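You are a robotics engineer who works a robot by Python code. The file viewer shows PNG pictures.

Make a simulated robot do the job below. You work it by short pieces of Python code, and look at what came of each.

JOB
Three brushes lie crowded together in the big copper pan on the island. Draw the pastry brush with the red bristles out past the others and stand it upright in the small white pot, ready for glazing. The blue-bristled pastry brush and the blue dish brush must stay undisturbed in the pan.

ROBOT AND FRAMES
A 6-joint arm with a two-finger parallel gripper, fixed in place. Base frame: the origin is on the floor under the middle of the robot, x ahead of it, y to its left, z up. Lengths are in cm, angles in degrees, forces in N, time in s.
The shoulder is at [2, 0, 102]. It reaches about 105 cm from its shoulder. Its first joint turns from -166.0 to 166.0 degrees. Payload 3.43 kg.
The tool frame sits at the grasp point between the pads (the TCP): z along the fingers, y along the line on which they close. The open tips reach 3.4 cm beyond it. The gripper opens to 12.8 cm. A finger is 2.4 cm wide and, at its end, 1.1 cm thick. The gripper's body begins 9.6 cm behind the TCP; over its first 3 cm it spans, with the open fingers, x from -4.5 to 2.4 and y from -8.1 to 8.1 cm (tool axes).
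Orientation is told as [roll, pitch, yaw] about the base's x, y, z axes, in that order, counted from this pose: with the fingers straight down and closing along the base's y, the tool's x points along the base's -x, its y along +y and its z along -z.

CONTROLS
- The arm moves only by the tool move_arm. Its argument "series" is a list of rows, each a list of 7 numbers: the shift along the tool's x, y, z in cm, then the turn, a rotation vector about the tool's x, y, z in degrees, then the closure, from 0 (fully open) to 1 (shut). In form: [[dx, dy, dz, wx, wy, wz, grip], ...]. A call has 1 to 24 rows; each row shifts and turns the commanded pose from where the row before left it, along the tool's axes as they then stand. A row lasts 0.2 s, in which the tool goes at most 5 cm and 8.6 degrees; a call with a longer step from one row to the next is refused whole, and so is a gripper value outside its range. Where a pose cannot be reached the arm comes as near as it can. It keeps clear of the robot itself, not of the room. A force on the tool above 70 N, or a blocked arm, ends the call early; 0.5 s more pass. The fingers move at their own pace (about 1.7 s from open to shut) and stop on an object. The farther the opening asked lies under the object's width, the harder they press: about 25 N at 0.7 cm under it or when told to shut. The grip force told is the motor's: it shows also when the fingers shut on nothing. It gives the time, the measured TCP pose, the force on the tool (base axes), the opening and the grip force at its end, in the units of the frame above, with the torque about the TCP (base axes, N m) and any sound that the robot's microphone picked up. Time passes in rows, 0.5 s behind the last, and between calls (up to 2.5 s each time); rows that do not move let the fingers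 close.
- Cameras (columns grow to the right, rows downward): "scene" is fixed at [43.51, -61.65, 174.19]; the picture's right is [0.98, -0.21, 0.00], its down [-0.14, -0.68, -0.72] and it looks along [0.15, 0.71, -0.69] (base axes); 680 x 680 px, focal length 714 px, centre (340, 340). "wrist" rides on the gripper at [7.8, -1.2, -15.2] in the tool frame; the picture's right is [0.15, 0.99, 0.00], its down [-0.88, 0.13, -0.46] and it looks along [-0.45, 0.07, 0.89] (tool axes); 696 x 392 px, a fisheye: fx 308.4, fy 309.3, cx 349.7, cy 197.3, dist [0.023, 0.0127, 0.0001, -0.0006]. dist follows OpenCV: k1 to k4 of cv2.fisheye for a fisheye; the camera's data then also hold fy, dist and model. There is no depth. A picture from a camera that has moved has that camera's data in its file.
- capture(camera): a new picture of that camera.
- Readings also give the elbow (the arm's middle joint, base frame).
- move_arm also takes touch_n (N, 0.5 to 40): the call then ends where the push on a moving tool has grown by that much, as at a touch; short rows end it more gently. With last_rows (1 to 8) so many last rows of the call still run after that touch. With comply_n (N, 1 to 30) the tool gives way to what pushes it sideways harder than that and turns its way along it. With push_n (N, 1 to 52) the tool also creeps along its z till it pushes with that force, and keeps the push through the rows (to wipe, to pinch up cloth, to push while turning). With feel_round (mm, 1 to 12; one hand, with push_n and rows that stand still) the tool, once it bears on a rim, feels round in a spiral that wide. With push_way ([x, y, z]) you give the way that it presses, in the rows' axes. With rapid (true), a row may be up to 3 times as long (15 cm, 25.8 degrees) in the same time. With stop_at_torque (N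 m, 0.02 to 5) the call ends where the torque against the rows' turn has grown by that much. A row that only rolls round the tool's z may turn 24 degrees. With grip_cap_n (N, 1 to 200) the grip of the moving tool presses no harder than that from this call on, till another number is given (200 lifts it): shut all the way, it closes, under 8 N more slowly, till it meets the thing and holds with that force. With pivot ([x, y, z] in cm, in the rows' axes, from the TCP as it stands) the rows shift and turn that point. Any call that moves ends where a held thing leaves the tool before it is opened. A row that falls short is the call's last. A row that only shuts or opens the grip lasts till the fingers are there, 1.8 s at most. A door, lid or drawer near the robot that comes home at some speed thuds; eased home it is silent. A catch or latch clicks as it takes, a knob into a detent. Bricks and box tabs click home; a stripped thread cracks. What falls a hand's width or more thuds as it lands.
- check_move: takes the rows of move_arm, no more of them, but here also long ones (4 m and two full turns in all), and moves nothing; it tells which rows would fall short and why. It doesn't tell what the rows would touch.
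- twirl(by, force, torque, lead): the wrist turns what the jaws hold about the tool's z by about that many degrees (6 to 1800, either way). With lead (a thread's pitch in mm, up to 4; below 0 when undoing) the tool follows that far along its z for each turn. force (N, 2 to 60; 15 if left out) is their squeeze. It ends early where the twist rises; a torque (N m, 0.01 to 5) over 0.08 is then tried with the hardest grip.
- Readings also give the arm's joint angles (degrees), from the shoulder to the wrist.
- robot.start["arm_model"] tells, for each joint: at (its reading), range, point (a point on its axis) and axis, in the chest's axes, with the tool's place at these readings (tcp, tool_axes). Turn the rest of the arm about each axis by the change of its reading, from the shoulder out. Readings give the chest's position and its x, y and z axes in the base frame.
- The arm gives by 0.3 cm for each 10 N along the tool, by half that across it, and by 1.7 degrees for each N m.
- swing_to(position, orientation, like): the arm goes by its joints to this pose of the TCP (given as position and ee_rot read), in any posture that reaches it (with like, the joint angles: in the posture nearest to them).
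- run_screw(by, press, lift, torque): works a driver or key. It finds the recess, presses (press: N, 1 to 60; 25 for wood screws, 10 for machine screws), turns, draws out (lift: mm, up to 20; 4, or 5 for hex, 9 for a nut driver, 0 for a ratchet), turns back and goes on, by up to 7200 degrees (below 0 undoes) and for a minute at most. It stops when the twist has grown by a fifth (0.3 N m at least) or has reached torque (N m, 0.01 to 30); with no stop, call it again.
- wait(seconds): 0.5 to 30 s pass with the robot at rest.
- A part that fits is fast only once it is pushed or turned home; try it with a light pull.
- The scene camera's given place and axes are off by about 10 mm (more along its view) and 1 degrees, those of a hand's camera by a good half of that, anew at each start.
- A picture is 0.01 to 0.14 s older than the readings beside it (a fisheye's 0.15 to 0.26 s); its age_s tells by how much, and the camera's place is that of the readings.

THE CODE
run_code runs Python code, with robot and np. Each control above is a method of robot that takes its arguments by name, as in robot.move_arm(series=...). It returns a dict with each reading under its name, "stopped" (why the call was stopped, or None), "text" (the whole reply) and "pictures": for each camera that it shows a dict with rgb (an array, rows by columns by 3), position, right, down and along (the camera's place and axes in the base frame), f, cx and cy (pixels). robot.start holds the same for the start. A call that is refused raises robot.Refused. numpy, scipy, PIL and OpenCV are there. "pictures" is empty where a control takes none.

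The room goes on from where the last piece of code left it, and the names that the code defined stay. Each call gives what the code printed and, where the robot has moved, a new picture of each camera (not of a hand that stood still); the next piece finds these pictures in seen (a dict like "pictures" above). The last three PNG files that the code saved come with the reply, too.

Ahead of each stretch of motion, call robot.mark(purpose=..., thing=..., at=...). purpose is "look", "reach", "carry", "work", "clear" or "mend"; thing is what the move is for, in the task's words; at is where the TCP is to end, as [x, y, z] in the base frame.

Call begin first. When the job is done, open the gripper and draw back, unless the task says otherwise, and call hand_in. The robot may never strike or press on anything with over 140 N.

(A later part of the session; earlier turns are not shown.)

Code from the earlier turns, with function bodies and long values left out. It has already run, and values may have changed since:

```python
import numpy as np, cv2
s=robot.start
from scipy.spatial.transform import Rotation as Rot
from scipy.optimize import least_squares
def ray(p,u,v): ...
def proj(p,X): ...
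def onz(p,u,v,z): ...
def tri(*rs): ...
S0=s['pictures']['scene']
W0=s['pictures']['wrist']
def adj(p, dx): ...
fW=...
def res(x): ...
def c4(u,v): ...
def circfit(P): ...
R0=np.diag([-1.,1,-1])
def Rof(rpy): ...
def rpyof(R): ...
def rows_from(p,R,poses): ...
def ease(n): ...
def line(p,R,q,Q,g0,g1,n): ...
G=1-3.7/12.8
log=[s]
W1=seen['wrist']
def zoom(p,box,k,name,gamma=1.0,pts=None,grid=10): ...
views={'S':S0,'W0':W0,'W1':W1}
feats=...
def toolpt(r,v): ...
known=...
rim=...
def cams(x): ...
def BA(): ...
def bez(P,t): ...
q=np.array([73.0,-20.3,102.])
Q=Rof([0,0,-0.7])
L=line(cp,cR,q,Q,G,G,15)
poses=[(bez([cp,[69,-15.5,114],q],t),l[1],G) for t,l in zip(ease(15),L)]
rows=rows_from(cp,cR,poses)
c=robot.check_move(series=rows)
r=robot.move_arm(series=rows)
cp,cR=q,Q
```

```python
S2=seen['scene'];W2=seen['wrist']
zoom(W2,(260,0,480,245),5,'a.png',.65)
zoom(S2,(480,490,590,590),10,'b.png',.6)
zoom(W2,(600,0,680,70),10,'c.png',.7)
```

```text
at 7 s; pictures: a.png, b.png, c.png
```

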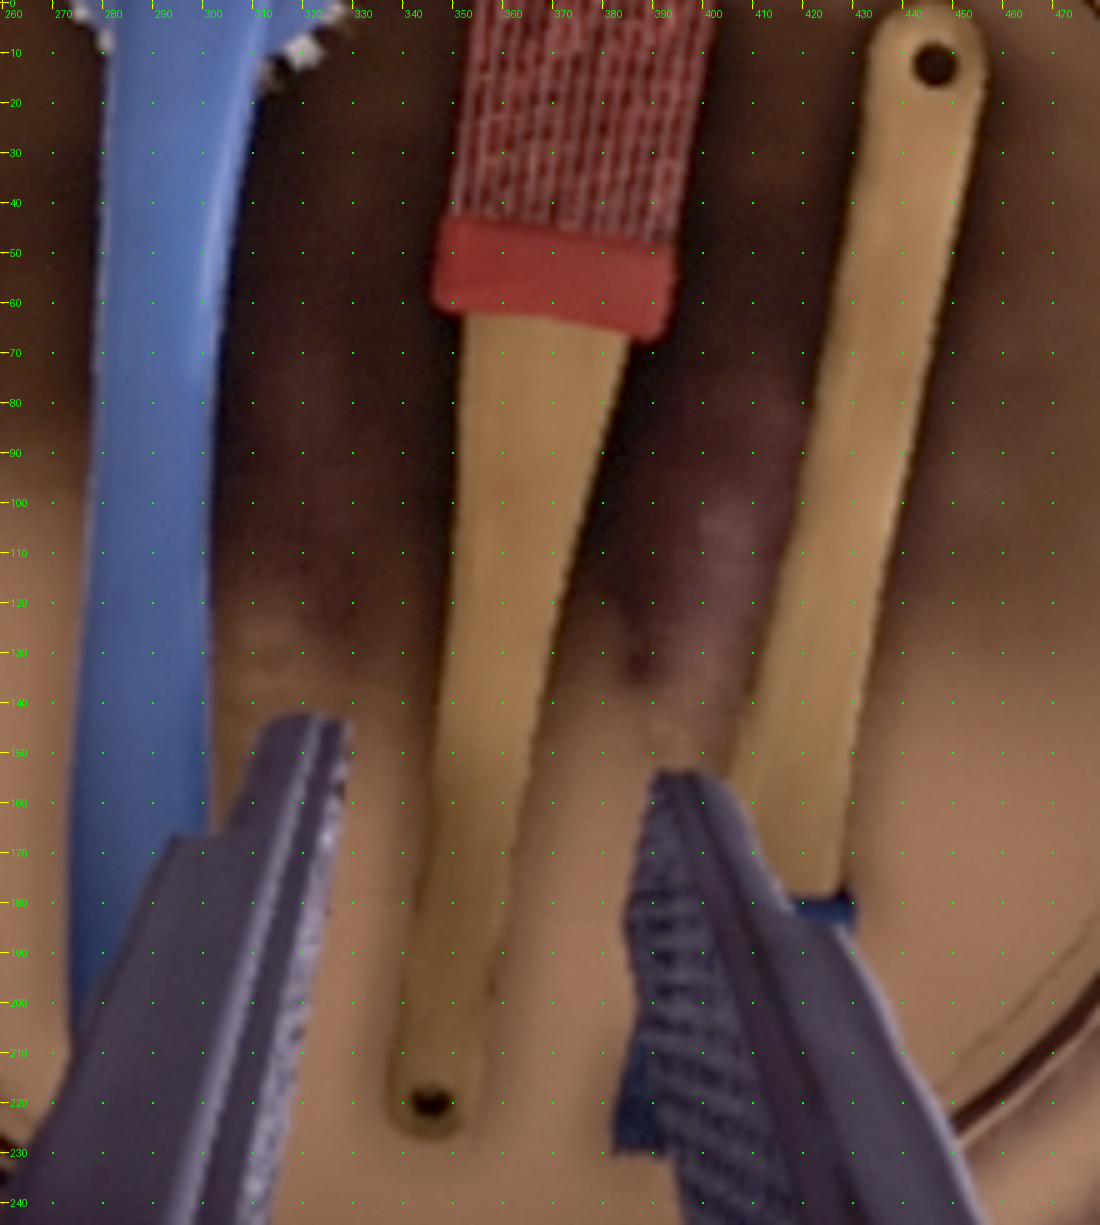

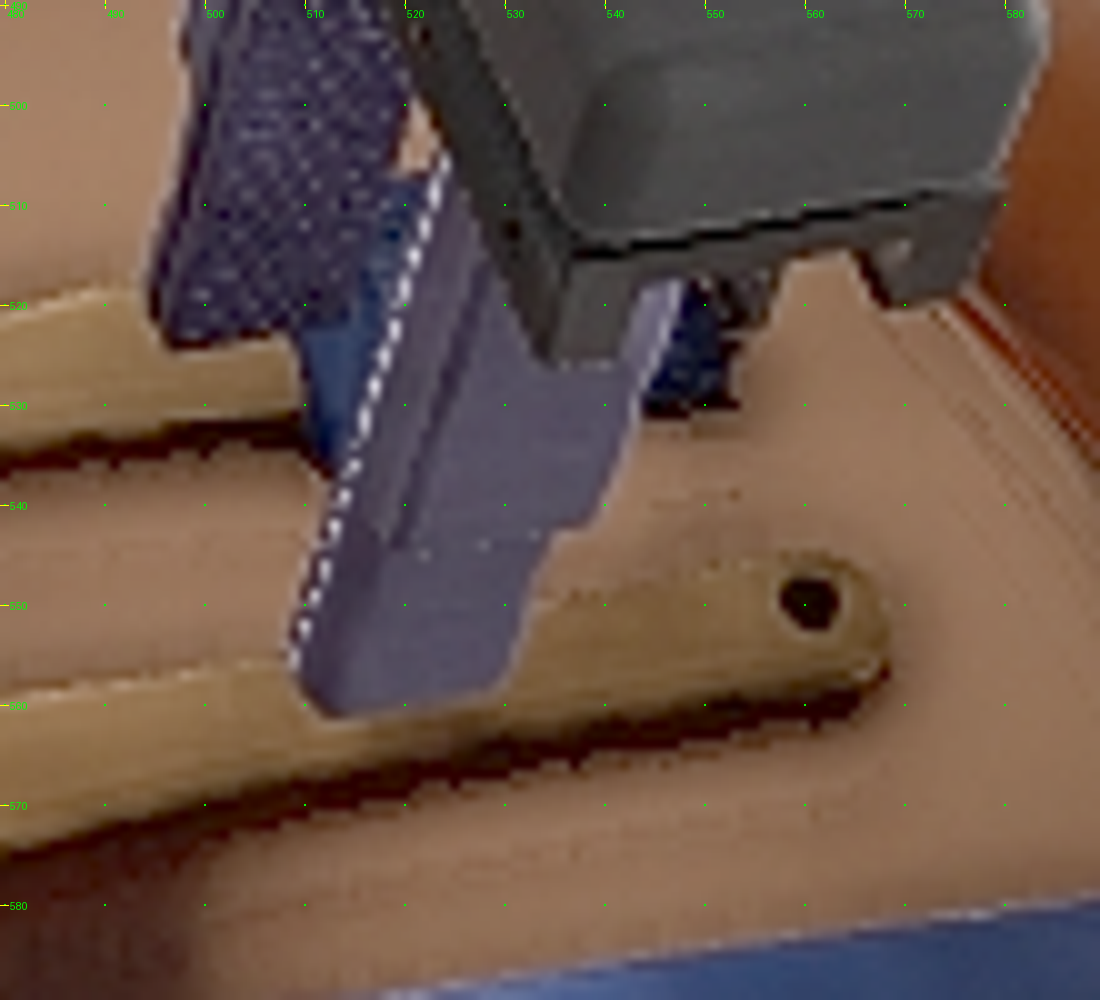

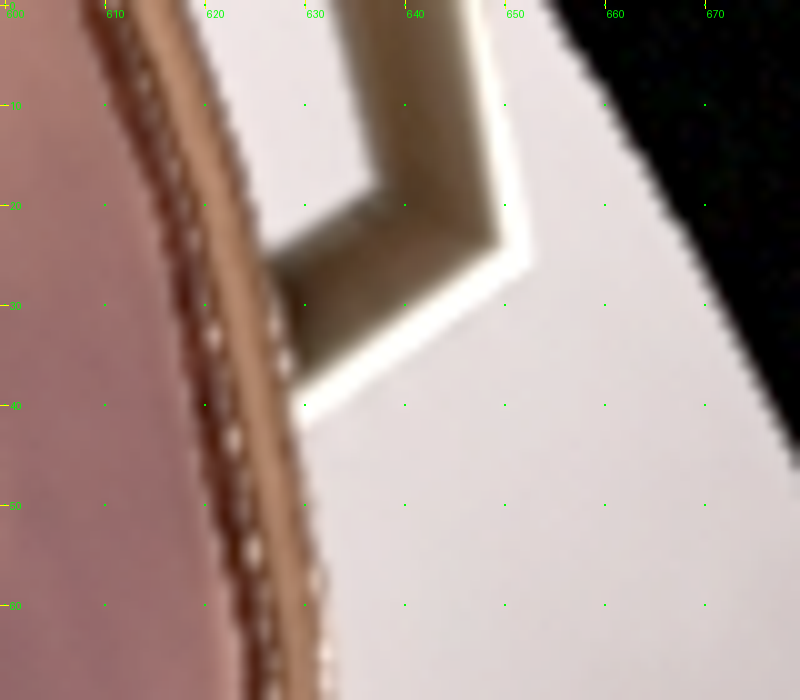

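```python
views['W2']=W2
feats['bhole']['W2']=(446.3,12.3);feats['rhole']['W2']=(345.5,219.8);feats['rfer']['W2']=(369,63.3);feats['h2']['W2']=(649,24)
feats['rhole']['S']=(560.5,549.7)
known+=[('S',toolpt(log[2],[0,-3.02,3.4]),(520.5,560),1.2),('S',toolpt(log[2],[0,1.92,3.4]),(505,523),1.2),
('W2',toolpt(log[2],[1.2,-1.92,3.4]),(329.5,143.5),2.5),('W2',toolpt(log[2],[1.2,1.92,3.4]),(390,153.3),2.5)]
xb,F=BA();C=cams(xb)
zt=(F['rhole'][2]+F['rfer'][2])/2
for a,b in [((352,66),(385,69)),((350.5,100),(376.5,103)),((348,130),(369,133)),((345.5,160),(364.5,163)),((340,198),(358,200)),((346,58),(394,62)),((353.5,1),(402.5,4))]:
    A=onz(C['W2'],*a,zt);B=onz(C['W2'],*b,zt);print((A+B)/2,np.linalg.norm(A-B).round(2))
print('blue edge',[onz(C['W2'],*uv,zt) for uv in[(415,120),(409,142),(405,156)]])
print('dish edge',[onz(C['W2'],*uv,zt+1.5) for uv in[(301.5,100),(301.5,130),(301.5,160)]])
print('tips',onz(C['W2'],329.5,143.5,98.8),onz(C['W2'],390,153.3,98.8))
print('bristle tip',onz(C['S'],*c4(348,703),zt+.2),onz(C['S'],*c4(385,800),zt+.2),'end',onz(C['W2'],344.5,227.5,zt-.2))
fl=[(190,100),(198,150),(225,200),(255,227),(460,222),(495,182),(515,130),(517,70),(500,25),(205,30)]
fs=[c4(*uv) for uv in[(620,338),(400,405),(260,540),(220,680),(850,385),(1050,545),(1155,760),(1150,960),(1095,1060)]]
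for z in (91,91.5,92,92.5,93):
    print(z,circfit(np.array([onz(C['W2'],*uv,z) for uv in fl])),circfit(np.array([onz(C['S'],*uv,z) for uv in fs])))
```

```text
cam [ 0.47  0.01 -0.75  0.94 -0.52 -0.15 -0.28  0.21  0.22 -0.79 -0.39 -0.3 ]
pot [ 59.28  31.25 100.41   3.56] [0.21 0.31 0.35 0.06]
corner [32.18 63.07 91.61] [0.34 0.5  0.48]
bhole [ 61.59 -14.91  92.94] [0.12 0.15 0.32]
rhole [ 80.7  -20.19  93.1 ] [0.21 0.13 0.38]
rfer [ 66.66 -20.15  93.06] [0.12 0.12 0.36]
bfer [ 75.69 -14.9   92.9 ] [0.2  0.19 0.38]
h1 [ 52.58 -10.43 101.65] [0.12 0.17 0.26]
h2 [ 58.95  -3.56 101.76] [0.11 0.16 0.22]
dhead [ 61.36 -25.77  95.07] [0.17 0.17 0.37]
[ 0.26 -0.32 -0.17 -0.08  0.85  0.27  0.34 -0.16 -0.02 -0.46 -0.06  0.16
 -0.37  0.48 -0.58 -0.65  0.02  0.23 -0.15  0.17 -0.54 -0.24 -0.32 -0.07
  0.13  0.23 -0.38  0.03  0.76 -0.07  0.19 -0.28  0.06 -0.25  0.01 -0.32
  0.35  0.29 -0.34 -0.27  0.42  0.42  0.07  0.88  0.31 -0.46  0.25 -0.21
 -0.06 -0.5  -0.01  0.    0.    0.01 -0.71  0.45 -0.29 -0.1   0.13  0.45
 -0.49  0.23  0.08  1.02  0.05 -0.11  0.12 -0.57  0.24  0.08 -0.06 -0.26
 -0.13  0.11  0.08 -0.21  0.14 -0.02  0.07  0.02  0.02  0.04 -0.09  0.11
  0.18  0.11 -0.15  0.08  0.07 -0.01  0.58  0.01 -0.5   1.17 -0.66 -0.18
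 -0.56  0.43  0.45 -1.31 -0.64 -0.5 ]
[ 67.02 -20.16  93.08] 2.54
[ 69.74 -20.15  93.08] 2.07
[ 72.25 -20.18  93.08] 1.73
[ 74.89 -20.1   93.08] 1.63
[ 78.52 -20.12  93.08] 1.63
[ 66.41 -20.13  93.08] 3.68
[ 61.92 -20.19  93.08] 3.65
blue edge [array([ 70.59, -15.78,  93.08]), array([ 72.52, -15.9 ,  93.08]), array([ 73.79, -15.98,  93.08])]
dish edge [array([ 69.95, -24.83,  94.58]), array([ 72.28, -24.63,  94.58]), array([ 74.75, -24.44,  94.58])]
tips [ 71.7  -22.24  98.8 ] [ 71.81 -18.32  98.8 ]
bristle tip [ 60.85 -18.51  93.28] [ 61.09 -21.87  93.28] end [ 81.73 -20.13  92.88]
91 (array([ 71.72, -20.56]), np.float64(15.445688842022237), np.float64(0.055859152434027864)) (array([ 71.72, -20.05]), np.float64(14.852453395464476), np.float64(0.14776724014716663))
91.5 (array([ 71.61, -20.58]), np.float64(15.153366908709883), np.float64(0.0548019735927508)) (array([ 71.56, -20.3 ]), np.float64(14.763731447432804), np.float64(0.14688454440309145))
92 (array([ 71.49, -20.6 ]), np.float64(14.861044975397046), np.float64(0.053744794751477504)) (array([ 71.39, -20.56]), np.float64(14.675009499400682), np.float64(0.14600184865901153))
92.5 (array([ 71.37, -20.62]), np.float64(14.568723042084535), np.float64(0.05268761591020011)) (array([ 71.22, -20.81]), np.float64(14.586287551368812), np.float64(0.14511915291493638))
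93 (array([ 71.25, -20.65]), np.float64(14.276401108771834), np.float64(0.05163043706892492)) (array([ 71.06, -21.06]), np.float64(14.49756560333732), np.float64(0.14423645717085512))
at 7 s; pictures: none, as the robot has not moved
```

```python
cp=np.array([72.97,-20.34,102.18])
q=np.array([73.1,-20.15,95.65]);Q=Rof([0,0,0.2])
robot.mark(purpose='reach',thing='pastry brush with the red bristles',at=q.tolist())
poses=[([73.04,-20.24,101.2],Rof([0,0,-.3]),G),([73.1,-20.15,99.6],Q,G),([73.1,-20.15,98.0],Q,G),([73.1,-20.15,96.9],Q,G),([73.1,-20.15,96.4],Q,G),([73.1,-20.15,96.1],Q,G),([73.1,-20.15,95.85],Q,G),(q,Q,G)]
r=robot.move_arm(series=rows_from(cp,cR,poses),touch_n=4);log.append(r);print(r['text'],r['stopped']);cp,cR=q,Q
```

```text
clock: 10.6
position: [73.18, -20.37, 95.76]
ee_rot: [-0.1, 0.1, 0.2]
contact_force: [1.0, 0.0, 1.8]
moment: [-0.07, -0.05, 0.03]
finger_gap: 3.59
grasp_force: 0.3
joint angles: [15.9, 51.5, 0.0, 47.9, 0.0, 80.6, -16.1]
elbow: [34.61, -9.27, 123.88]
joints allow a turn about the tool's z of: [180.0, -150.0]
chest position: [0.1, 0.05, 101.94]
chest axes: [[1.0, 0.0, -0.0005], [0.0, 1.0, 0.0], [0.0005, 0.0, 1.0]]
stopped in row 8: the force on the tool changed by as much as was asked; the commanded pose now lies on the row's line, as far along as the tool got stopped in row 8: the force on the tool changed by as much as was asked; the commanded pose now lies on the row's line, as far along as the tool got
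at 11 s; pictures: scene, wrist
```

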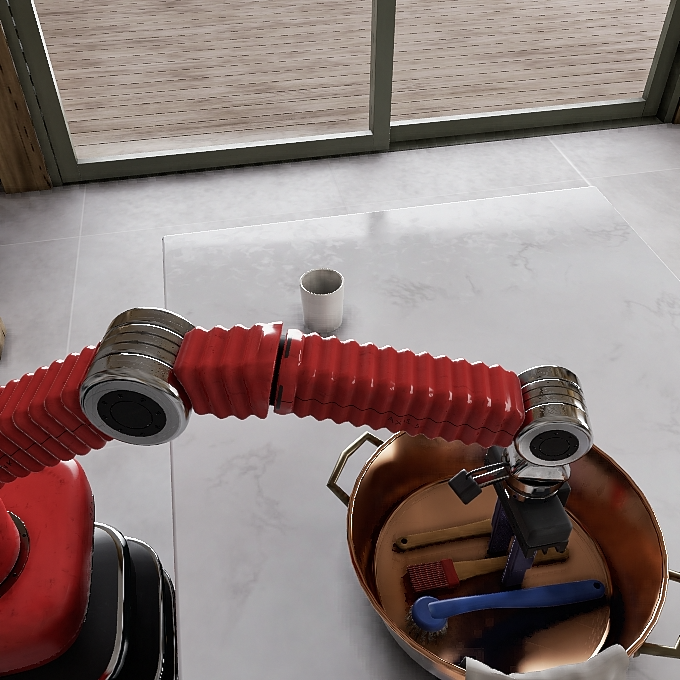

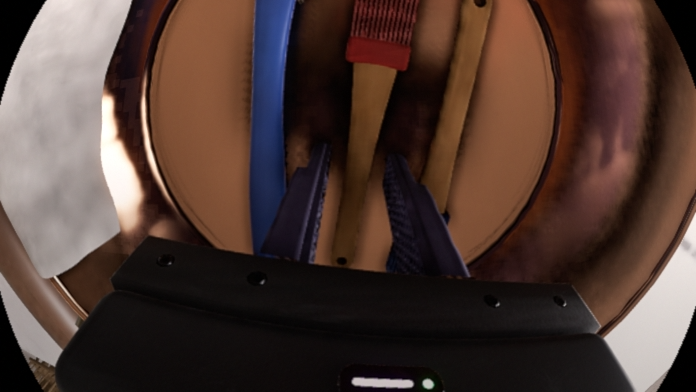

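```python
S3=seen['scene'];W3=seen['wrist'];print(W3['position']-W2['position'])
zoom(W3,(240,0,510,280),4,'a.png',.6)
zoom(S3,(470,510,580,610),10,'b.png',.6)
```

```text
[ 0.21 -0.06 -6.36]
at 11 s; pictures: a.png, b.png
```

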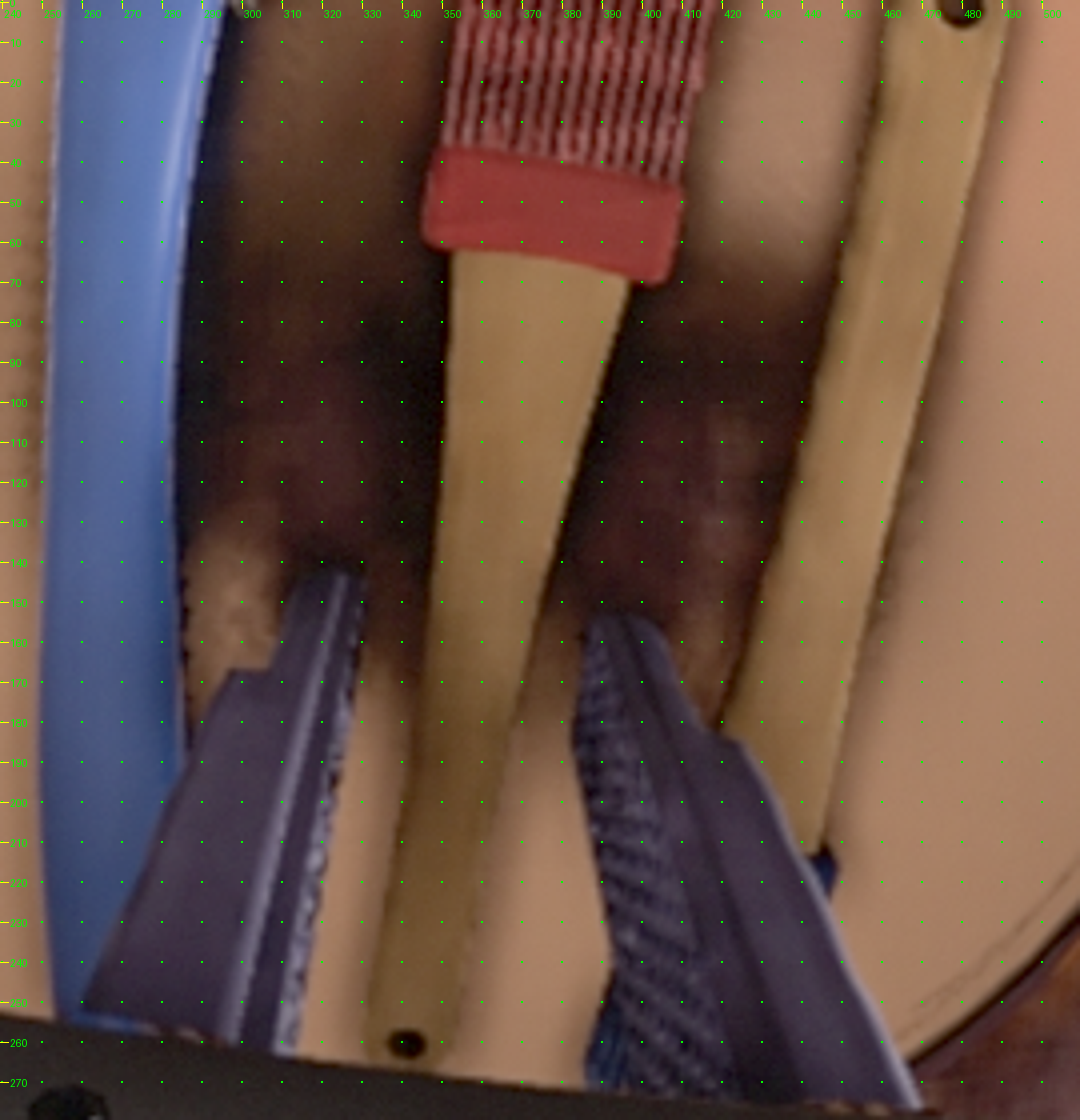

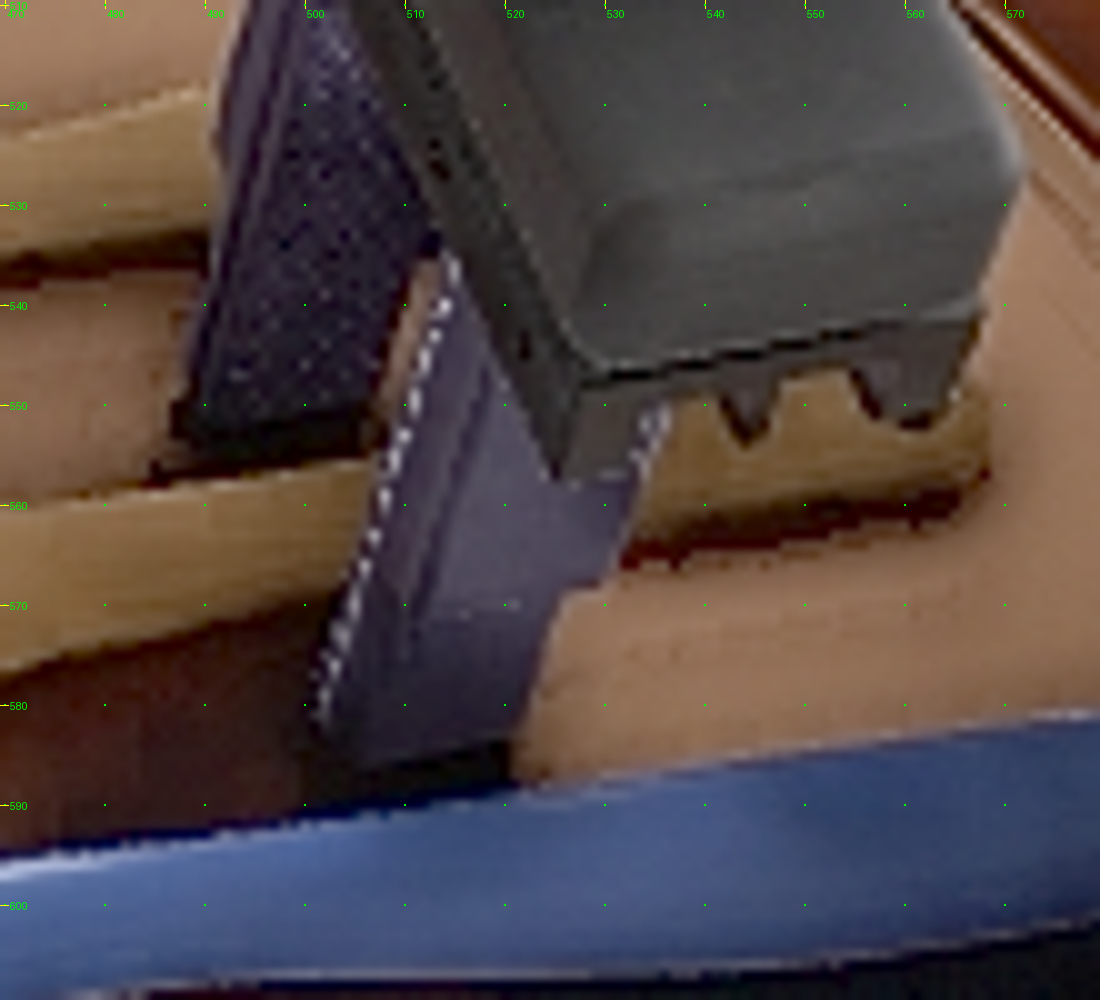

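```python
r=robot.move_arm(series=[[0,0.1,-0.08,0,0,0,0.8],[0,0,0,0,0,0,1.0]]);log.append(r);print(r['text'],r['stopped'])
S4=r['pictures'].get('scene');W4=r['pictures'].get('wrist')
if W4 is not None:
    zoom(W4,(240,0,510,280),4,'a.png',.6)
    zoom(S4,(470,510,580,610),10,'b.png',.6)
```

```text
clock: 11.2
position: [72.95, -20.2, 95.89]
ee_rot: [-0.1, 0.1, 0.2]
contact_force: [-0.2, -0.7, -0.2]
moment: [0.03, -0.03, -0.03]
finger_gap: 1.6
grasp_force: 24.9
joint angles: [15.8, 51.1, 0.0, 48.6, 0.0, 80.4, -16.0]
elbow: [34.29, -9.01, 123.89]
joints allow a turn about the tool's z of: [180.0, -150.0]
chest position: [0.1, 0.05, 101.94]
chest axes: [[1.0, 0.0, -0.0005], [0.0, 1.0, 0.0], [0.0005, 0.0, 1.0]] None
at 11 s; pictures: scene, wrist
```

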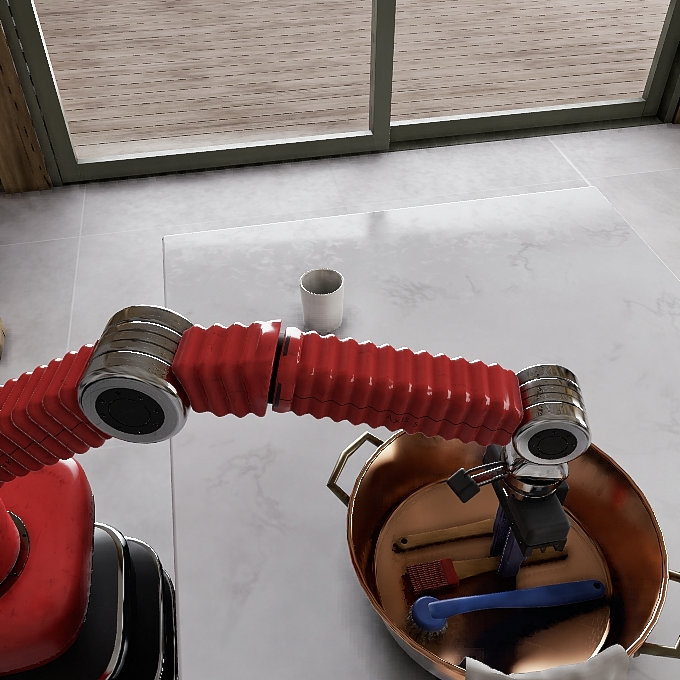

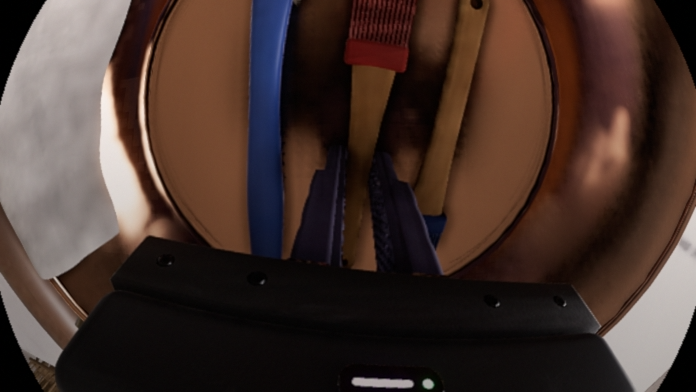

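```python
am=s['arm_model']
def fk(j,all=False):
    R=np.eye(3);t=np.zeros(3);pts=[]
    for i in range(7):
        p=np.array(am['point'][i]);pts.append(R@p+t+[0.06,0.05,101.94])
        a=np.array(am['axis'][i])
        if i==2:continue
        Ri=Rot.from_rotvec(a/np.linalg.norm(a)*np.radians(j[i]-am['at'][i])).as_matrix()
        t=t+R@(p-Ri@p);R=R@Ri
    P=R@np.array(am['tcp'])+t+[0.06,0.05,101.94-.2];Q=R@np.array(am['tool_axes']).T
    return (P,Q,pts) if all else (P,Q)
def ik(P,Q,j0):
    idx=[0,1,3,4,5,6]
    def f(x):
        j=np.zeros(7);j[idx]=x;p,R=fk(j);return np.r_[p-P,np.degrees(Rot.from_matrix(R.T@Q).as_rotvec()),1e-3*(x-np.array(j0)[idx])]
    o=least_squares(f,np.array(j0,float)[idx]);j=np.zeros(7);j[idx]=o.x;return j,np.abs(o.fun[:6]).max()
jg=np.array(r['joint angles']);print(fk(jg)[0],r['position'])
cp=np.array([73.0,-20.2,95.9]);cR=Rof([0,0,0.2])
TIP=np.array([12.15,0,3.0]);END=np.array([-8.75,0,3.0])
pot=np.array([59.3,31.2,100.5]);yaw=np.degrees(np.arctan2(pot[1]-.05,pot[0]-2.05));print(yaw)
Qp=Rof([0,-86,yaw]);Pp=pot+[0,0,3.0]-Qp@TIP
print(Qp,Pp)
jp,e=ik(Pp,Qp,[-28,10,0,120,0,-50,0]);print(jp,e)
# lift path
n=11;q1=np.array([72.5,-17.5,116.5]);poses1=[];j=jg
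for t in ease(n):
    P=bez([cp,cp+[0,0,9],cp+[0,0,16],q1],t)
    u=max(0,(t-.15)/.85);Q=Rof([0,0,-14])@R0.T@Rot.from_euler('y',-24*u**1.3,degrees=True).as_matrix()@Rot.from_euler('z',14.2,degrees=True).as_matrix()@R0
    poses1.append((P,Q,1.0));j,e=ik(P,Q,j);T=P+Q@TIP
    print(P,'tip',T,np.linalg.norm(T[:2]-[71.4,-20.6]).round(1),j,round(e,2))
j1=j
for t in np.linspace(0,1,11):
    P,Q=fk(j1+(jp-j1)*t);print(P,'tip',P+Q@TIP,'cam',P+Q@[10.5,-1.2,-15.2])
rows1=rows_from(cp,cR,poses1);print(np.array(rows1))
```

```text
[ 73.   -20.02  95.88] [72.95, -20.2, 95.89]
28.5508240876889
[[-0.06 -0.48  0.88]
 [-0.03  0.88  0.48]
 [-1.   -0.   -0.07]] [ 57.42  30.17 115.83]
[-28.54   2.21   0.   129.94  -0.01 -38.15   0.01] 2.0383170244997473e-05
[ 73.   -20.2   96.44] tip [ 60.85 -20.24  93.44] 10.6 [ 15.93  51.03   0.    47.92   0.    81.05 -16.14] 0.0
[ 73.   -20.2   98.01] tip [ 60.85 -20.24  95.01] 10.6 [ 15.93  50.88   0.    45.97   0.    83.14 -16.13] 0.0
[ 73.   -20.19 100.38] tip [ 60.86 -20.23  97.33] 10.5 [ 15.93  50.67   0.    42.99   0.01  86.12 -16.13] 0.0
[ 72.99 -20.13 103.27] tip [ 60.97 -20.21  99.79] 10.4 [ 15.91  48.48   0.    42.89   0.08  86.28 -16.12] 0.0
[ 72.96 -19.99 106.34] tip [ 61.15 -20.11 102.2 ] 10.3 [ 15.85  45.19   0.    44.54   0.18  84.64 -16.05] 0.0
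[ 72.91 -19.7  109.29] tip [ 61.41 -19.9  104.36] 10.0 [ 15.67  41.29   0.    47.51   0.28  81.58 -15.89] 0.0
[ 72.82 -19.24 111.86] tip [ 61.7  -19.54 106.12] 9.8 [ 15.37  37.24   0.    51.27   0.34  77.61 -15.6 ] 0.0
[ 72.72 -18.67 113.91] tip [ 62.01 -19.07 107.44] 9.5 [ 14.94  33.54   0.    55.17   0.3   73.42 -15.18] 0.0
[ 72.61 -18.09 115.36] tip [ 62.28 -18.59 108.32] 9.3 [ 14.49  30.59   0.    58.54   0.19  69.75 -14.72] 0.0
[ 72.53 -17.66 116.22] tip [ 62.46 -18.22 108.81] 9.3 [ 14.13  28.7    0.    60.8    0.06  67.25 -14.34] 0.0
[ 72.5 -17.5 116.5] tip [ 62.52 -18.08 108.97] 9.2 [ 13.99  28.05   0.    61.6   -0.    66.36 -14.19] 0.0
[ 72.5 -17.5 116.5] tip [ 62.52 -18.08 108.97] cam [ 56.83 -17.45 126.37]
[ 74.69 -12.41 115.72] tip [ 65.63 -13.58 107.17] cam [ 58.07 -13.1  123.84]
[ 76.1   -7.06 115.12] tip [ 68.1   -8.69 105.64] cam [ 58.75  -8.65 121.39]
[ 76.67  -1.55 114.69] tip [ 69.85  -3.5  104.38] cam [ 58.86  -4.16 119.02]
[ 76.38   3.98 114.43] tip [ 70.83   1.88 103.42] cam [ 58.39   0.28 116.77]
[ 75.22   9.4  114.34] tip [ 70.99   7.34 102.74] cam [ 57.34   4.61 114.64]
[ 73.19  14.57 114.39] tip [ 70.3   12.75 102.35] cam [ 55.71   8.72 112.66]
[ 70.33  19.35 114.58] tip [ 68.76  17.97 102.24] cam [ 53.52  12.55 110.84]
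[ 66.69  23.63 114.9 ] tip [ 66.38  22.88 102.41] cam [ 50.82  16.01 109.18]
[ 62.36  27.27 115.32] tip [ 63.21  27.33 102.83] cam [ 47.63  19.03 107.71]
[ 57.42  30.17 115.83] tip [ 59.3  31.2 103.5] cam [ 44.03  21.52 106.42]
[[ 0.    0.   -0.54  0.    0.    0.    1.  ]
 [ 0.    0.   -1.56  0.    0.    0.    1.  ]
 [ 0.    0.01 -2.37  0.05 -0.21  0.    1.  ]
 [-0.    0.05 -2.89  0.52 -2.07 -0.    1.  ]
 [-0.1   0.11 -3.07  0.81 -3.18  0.    1.  ]
 [-0.23  0.22 -2.94  0.98 -3.87  0.    1.  ]
 [-0.34  0.35 -2.57  1.04 -4.11 -0.    1.  ]
 [-0.38  0.45 -2.04  0.98 -3.87  0.    1.  ]
 [-0.34  0.47 -1.46  0.8  -3.16 -0.    1.  ]
 [-0.23  0.35 -0.87  0.52 -2.07 -0.    1.  ]
 [-0.08  0.13 -0.29  0.18 -0.72  0.    1.  ]]
at 11 s; pictures: none, as the robot has not moved
```

```python
robot.mark(purpose='carry',thing='pastry brush with the red bristles',at=[57.5,30.2,104.5])
r=robot.move_arm(series=rows1);log.append(r);print(r['text'],r['stopped']);cp,cR=poses1[-1][:2]
```

```text
clock: 13.9
position: [72.47, -17.46, 116.6]
ee_rot: [-6.2, -23.2, 1.3]
contact_force: [-0.2, 0.4, -0.8]
moment: [-0.04, -0.02, -0.03]
finger_gap: 1.6
grasp_force: 25.4
joint angles: [13.9, 28.1, 0.0, 61.3, 0.1, 66.6, -14.0]
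elbow: [23.7, -5.41, 134.98]
joints allow a turn about the tool's z of: [180.0, -150.0]
chest position: [0.09, 0.05, 101.94]
chest axes: [[1.0, 0.0, -0.0004], [0.0, 1.0, 0.0], [0.0004, 0.0, 1.0]] None
at 14 s; pictures: scene, wrist
```

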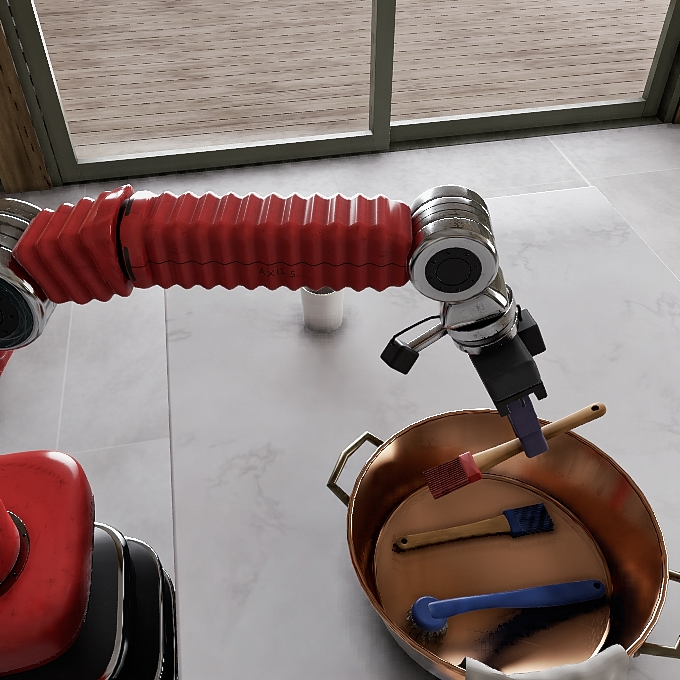

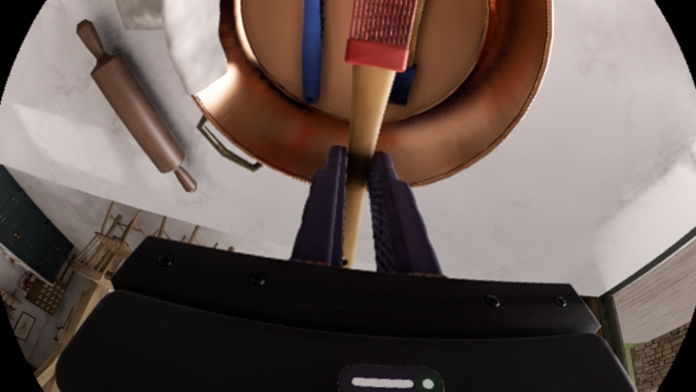

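```python
S5=seen['scene'];W5=seen['wrist'];CS=adj(S0,xb[:6])
def brushpts(r):return [toolpt(r,v) for v in([12.15,1.83,2.6],[12.15,-1.83,2.6],[12.15,-1.83,3.5],[6.4,1.83,2.6],[6.4,-1.83,2.6],[-8.75,0,3],[-7.7,0,2.8])]
zoom(S5,(410,385,620,510),6,'a.png',.7,pts=proj(CS,brushpts(r)))
Qp=Rof([0,-80,yaw]);fw=np.array([np.cos(np.radians(yaw)),np.sin(np.radians(yaw)),0]);lf=np.array([-fw[1],fw[0],0])
Pp=pot+fw*0.1+[0,0,2.5]-Qp@TIP
sh=np.array([2.05,.05]);r0=np.linalg.norm(cp[:2]-sh);r1=np.linalg.norm(Pp[:2]-sh);a0=np.degrees(np.arctan2(*(cp[:2]-sh)[::-1]))
poses2=[];j=j1
for t in ease(22):
    a=a0+(yaw-a0)*t;rr=r0+(r1-r0)*t
    P=np.r_[sh+rr*np.array([np.cos(np.radians(a)),np.sin(np.radians(a))]),cp[2]+(Pp[2]-cp[2])*t+4*3.5*t*(1-t)]
    Q=Rot.from_euler('z',-14+(yaw+14)*t,degrees=True).as_matrix()@Rot.from_euler('y',-24-56*t,degrees=True).as_matrix()@Rot.from_euler('z',14.2*(1-t),degrees=True).as_matrix()@R0
    poses2.append((P,Q,1.0));j,e=ik(P,Q,j);print(P,'tip',P+Q@TIP,j,round(e,2))
rows2=rows_from(cp,cR,poses2);A=np.array(rows2);print(np.linalg.norm(A[:,:3],axis=1).max(),np.linalg.norm(A[:,3:6],axis=1).max())
print(robot.check_move(series=rows2)['text'])
```

```text
[ 72.53 -17.22 116.57] tip [ 62.59 -17.84 108.99] [ 13.78  27.76   0.    62.02  -0.    65.94 -14.12] 0.0
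[ 72.59 -16.4  116.76] tip [ 62.77 -17.11 109.03] [ 13.13  26.92   0.    63.26  -0.    64.68 -13.9 ] 0.0
[ 72.69 -15.05 117.06] tip [ 63.07 -15.9  109.1 ] [ 12.07  25.58   0.    65.26  -0.    62.63 -13.55] 0.0
[ 72.77 -13.2  117.44] tip [ 63.44 -14.25 109.17] [ 10.62  23.8    0.    67.94  -0.    59.81 -13.07] 0.0
[ 72.81 -10.9  117.88] tip [ 63.87 -12.16 109.22] [  8.8   21.67   0.    71.2   -0.    56.29 -12.46] 0.0
[ 72.76  -8.19 118.32] tip [ 64.3   -9.69 109.23] [  6.65  19.29   0.    74.93  -0.    52.12 -11.74] 0.0
[ 72.58  -5.15 118.74] tip [ 64.69  -6.88 109.19] [  4.22  16.75   0.    79.04  -0.    47.35 -10.93] 0.0
[ 72.24  -1.85 119.1 ] tip [ 65.01  -3.78 109.07] [  1.56  14.16   0.    83.42  -0.    42.06 -10.05] 0.0
[ 71.7    1.62 119.36] tip [ 65.22  -0.45 108.85] [-1.28 11.61  0.   87.98 -0.   36.3  -9.1 ] 0.0
[ 70.96   5.18 119.49] tip [ 65.28   3.04 108.55] [-4.25  9.2   0.   92.62  0.   30.17 -8.11] 0.0
[ 70.01   8.73 119.49] tip [ 65.19   6.6  108.15] [-7.28  7.01  0.   97.24  0.   23.75 -7.1 ] 0.0
[ 68.89  12.21 119.35] tip [ 64.92  10.17 107.66] [-10.3    5.13   0.   101.76   0.01  17.13  -6.1 ] 0.0
[ 67.62  15.52 119.07] tip [ 64.48  13.67 107.1 ] [-13.27   3.6    0.   106.07   0.02  10.44  -5.12] 0.0
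[ 66.24  18.6  118.68] tip [ 63.9   17.01 106.49] [-16.11   2.47   0.   110.09   0.06   3.81  -4.21] 0.0
[ 64.83  21.4  118.2 ] tip [ 63.21  20.12 105.85] [-18.77   1.74   0.   113.73  -0.1   -2.61  -3.16] 0.0
[ 63.43  23.87 117.66] tip [ 62.44  22.93 105.22] [-21.2    1.38   0.   116.94  -0.04  -8.66  -2.41] 0.0
[ 62.12  25.99 117.11] tip [ 61.67  25.39 104.62] [-23.35   1.34   0.   119.67  -0.03 -14.17  -1.71] 0.0
[ 60.95  27.73 116.59] tip [ 60.94  27.46 104.08] [-25.17   1.51   0.   121.9   -0.02 -18.97  -1.11] 0.0
[ 59.98  29.09 116.14] tip [ 60.3   29.1  103.63] [-26.62   1.81   0.   123.62  -0.02 -22.9   -0.62] 0.0
[ 59.25  30.07 115.78] tip [ 59.81  30.29 103.28] [-27.68   2.12   0.   124.83  -0.02 -25.81  -0.27] 0.0
[ 58.8   30.65 115.56] tip [ 59.49  31.01 103.07] [-28.33   2.35   0.   125.54  -0.02 -27.6   -0.06] 0.0
[ 58.65  30.84 115.49] tip [ 59.39  31.25 103.  ] [-28.54   2.43   0.   125.78  -0.02 -28.21   0.02] 0.0
3.6809390322714473 4.739742668920189
every row is in reach
at 14 s; pictures: scene, wrist, a.png
```

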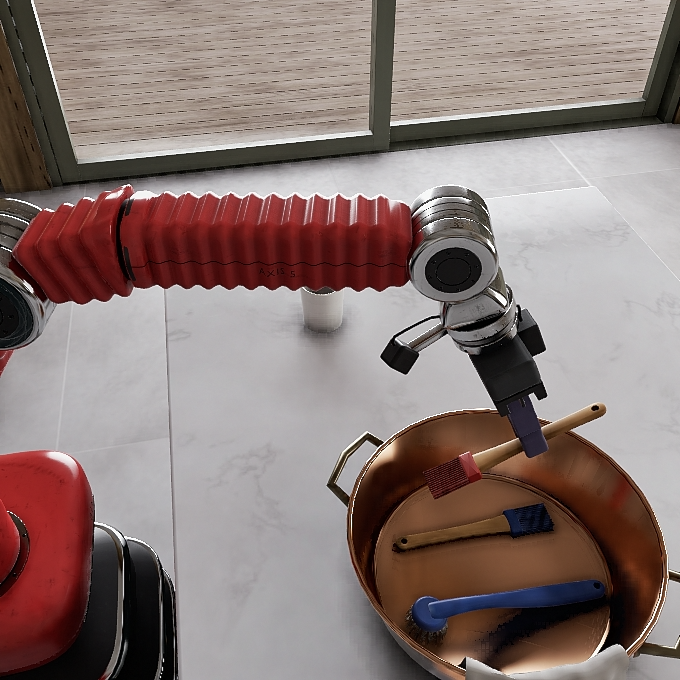

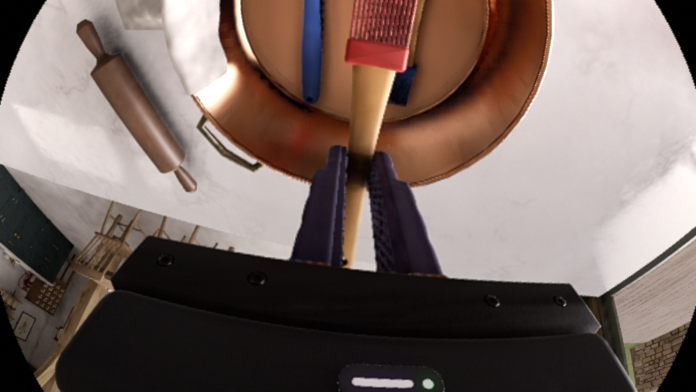

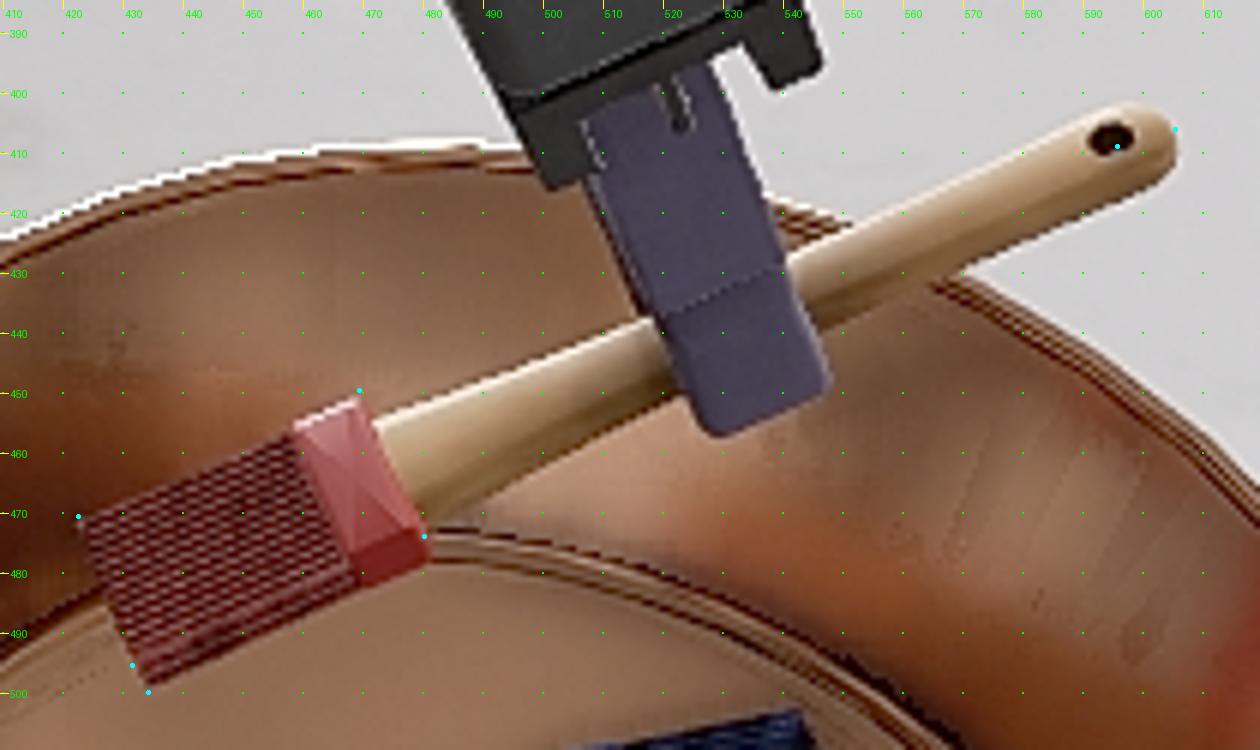

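```python
robot.mark(purpose='carry',thing='pastry brush with the red bristles',at=[59.3,31.2,104.6])
r=robot.move_arm(series=rows2);log.append(r);print(r['text'],r['stopped']);cp,cR=poses2[-1][:2]
S6=r['pictures'].get('scene');W6=r['pictures'].get('wrist')
```

```text
clock: 18.5
position: [58.8, 30.99, 115.45]
ee_rot: [0.6, -80.0, 28.1]
contact_force: [-0.2, 1.5, 0.4]
moment: [0.02, 0.02, 0.0]
finger_gap: 1.6
grasp_force: 25.0
joint angles: [-28.5, 2.8, 0.0, 125.5, -0.2, -28.4, 0.3]
elbow: [7.2, 2.64, 141.41]
joints allow a turn about the tool's z of: [170.0, -170.0]
chest position: [0.08, 0.05, 101.94]
chest axes: [[1.0, 0.0, -0.0003], [0.0, 1.0, 0.0], [0.0003, 0.0, 1.0]] None
at 19 s; pictures: scene, wrist
```

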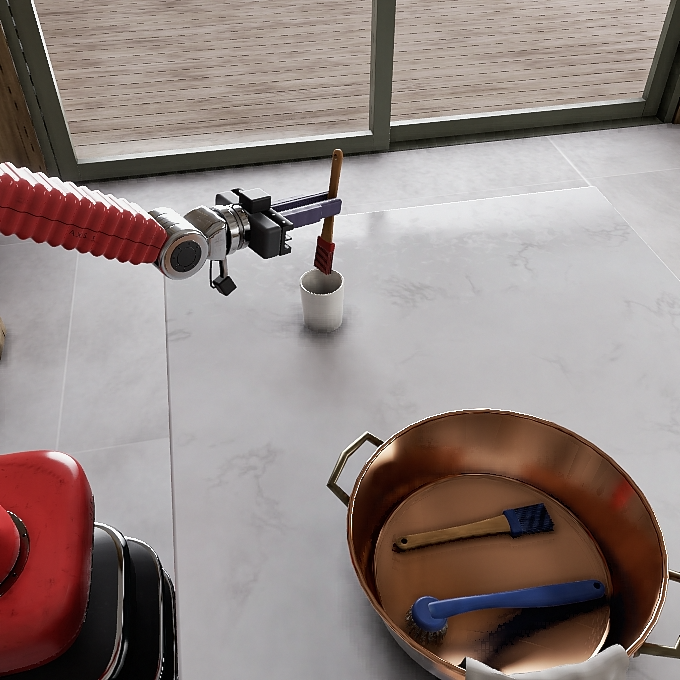

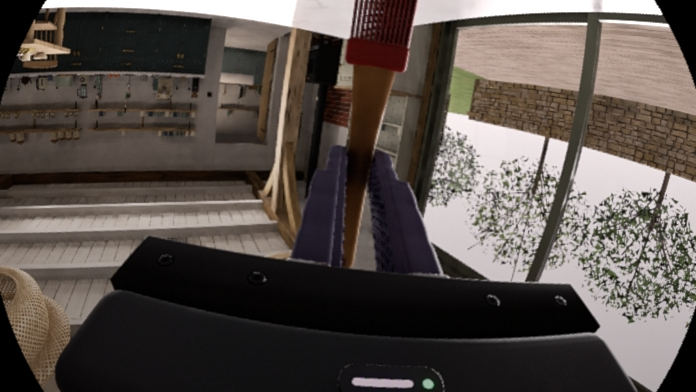

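```python
S6=seen['scene'];W6=seen['wrist']
th=np.radians(np.arange(0,360,20))
def circ(c,r_,z):return np.c_[c[0]+r_*np.cos(th),c[1]+r_*np.sin(th),np.full(len(th),z)]
zoom(S6,(285,190,365,345),8,'a.png',.7,pts=proj(CS,np.r_[brushpts(r),circ(pot,3.56,100.41),circ(pot,3.3,91.7)]))
print(toolpt(r,TIP))
```

```text
[ 59.53  31.42 102.96]
at 19 s; pictures: a.png
```

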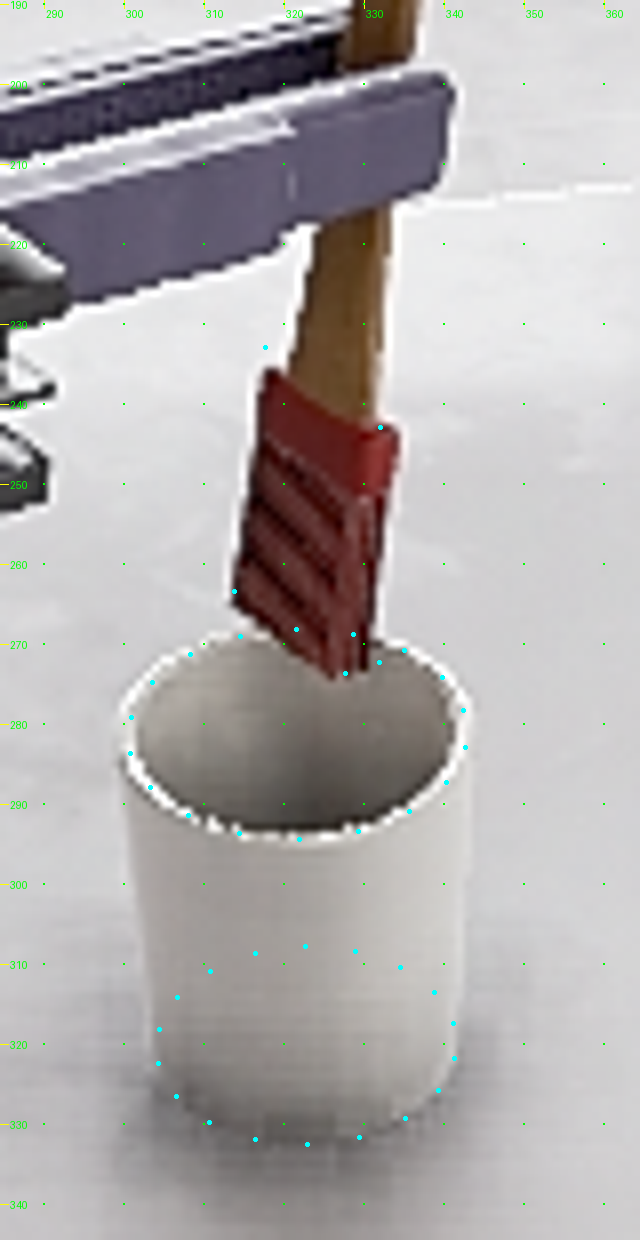

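```python
q=cp+[0,0,-8.7]
r=robot.move_arm(series=rows_from(cp,cR,line(cp,cR,q,cR,1,1,8)));log.append(r);print(r['text'],r['stopped']);cp=q
```

```text
clock: 20.4
position: [58.68, 30.78, 106.75]
ee_rot: [0.5, -80.1, 28.0]
contact_force: [0.1, 0.7, 0.0]
moment: [-0.01, -0.01, 0.01]
finger_gap: 1.6
grasp_force: 24.6
joint angles: [-28.5, 11.5, 0.0, 130.4, -0.3, -42.0, 0.3]
elbow: [12.45, 6.04, 140.09]
joints allow a turn about the tool's z of: [170.0, -170.0]
chest position: [0.08, 0.05, 101.94]
chest axes: [[1.0, 0.0, -0.0003], [0.0, 1.0, 0.0], [0.0003, 0.0, 1.0]] None
at 20 s; pictures: scene, wrist
```

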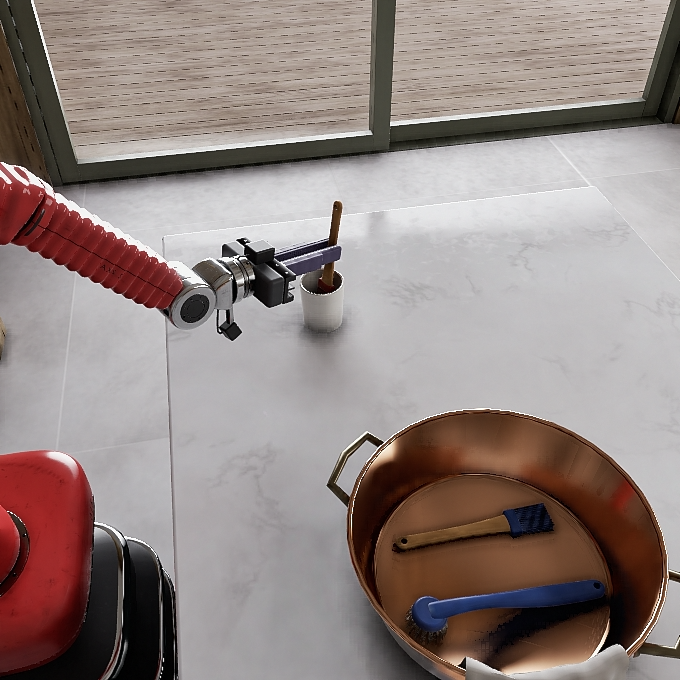

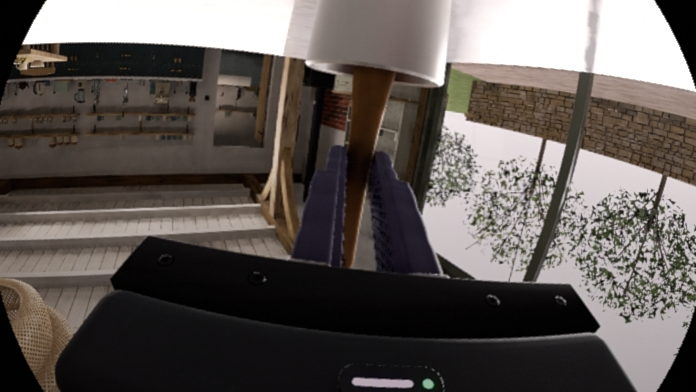

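```python
S7=seen['scene'];W7=seen['wrist'];CW=adj(W7,xb[6:12])
zoom(S7,(285,230,365,345),9,'a.png',.7,pts=proj(CS,np.r_[brushpts(r),circ(pot,3.56,100.41)]))
zoom(W7,(290,0,470,120),7,'b.png',.9,pts=proj(CW,np.r_[circ(pot,3.7,100.41)]))
```

```text
at 20 s; pictures: a.png, b.png
```

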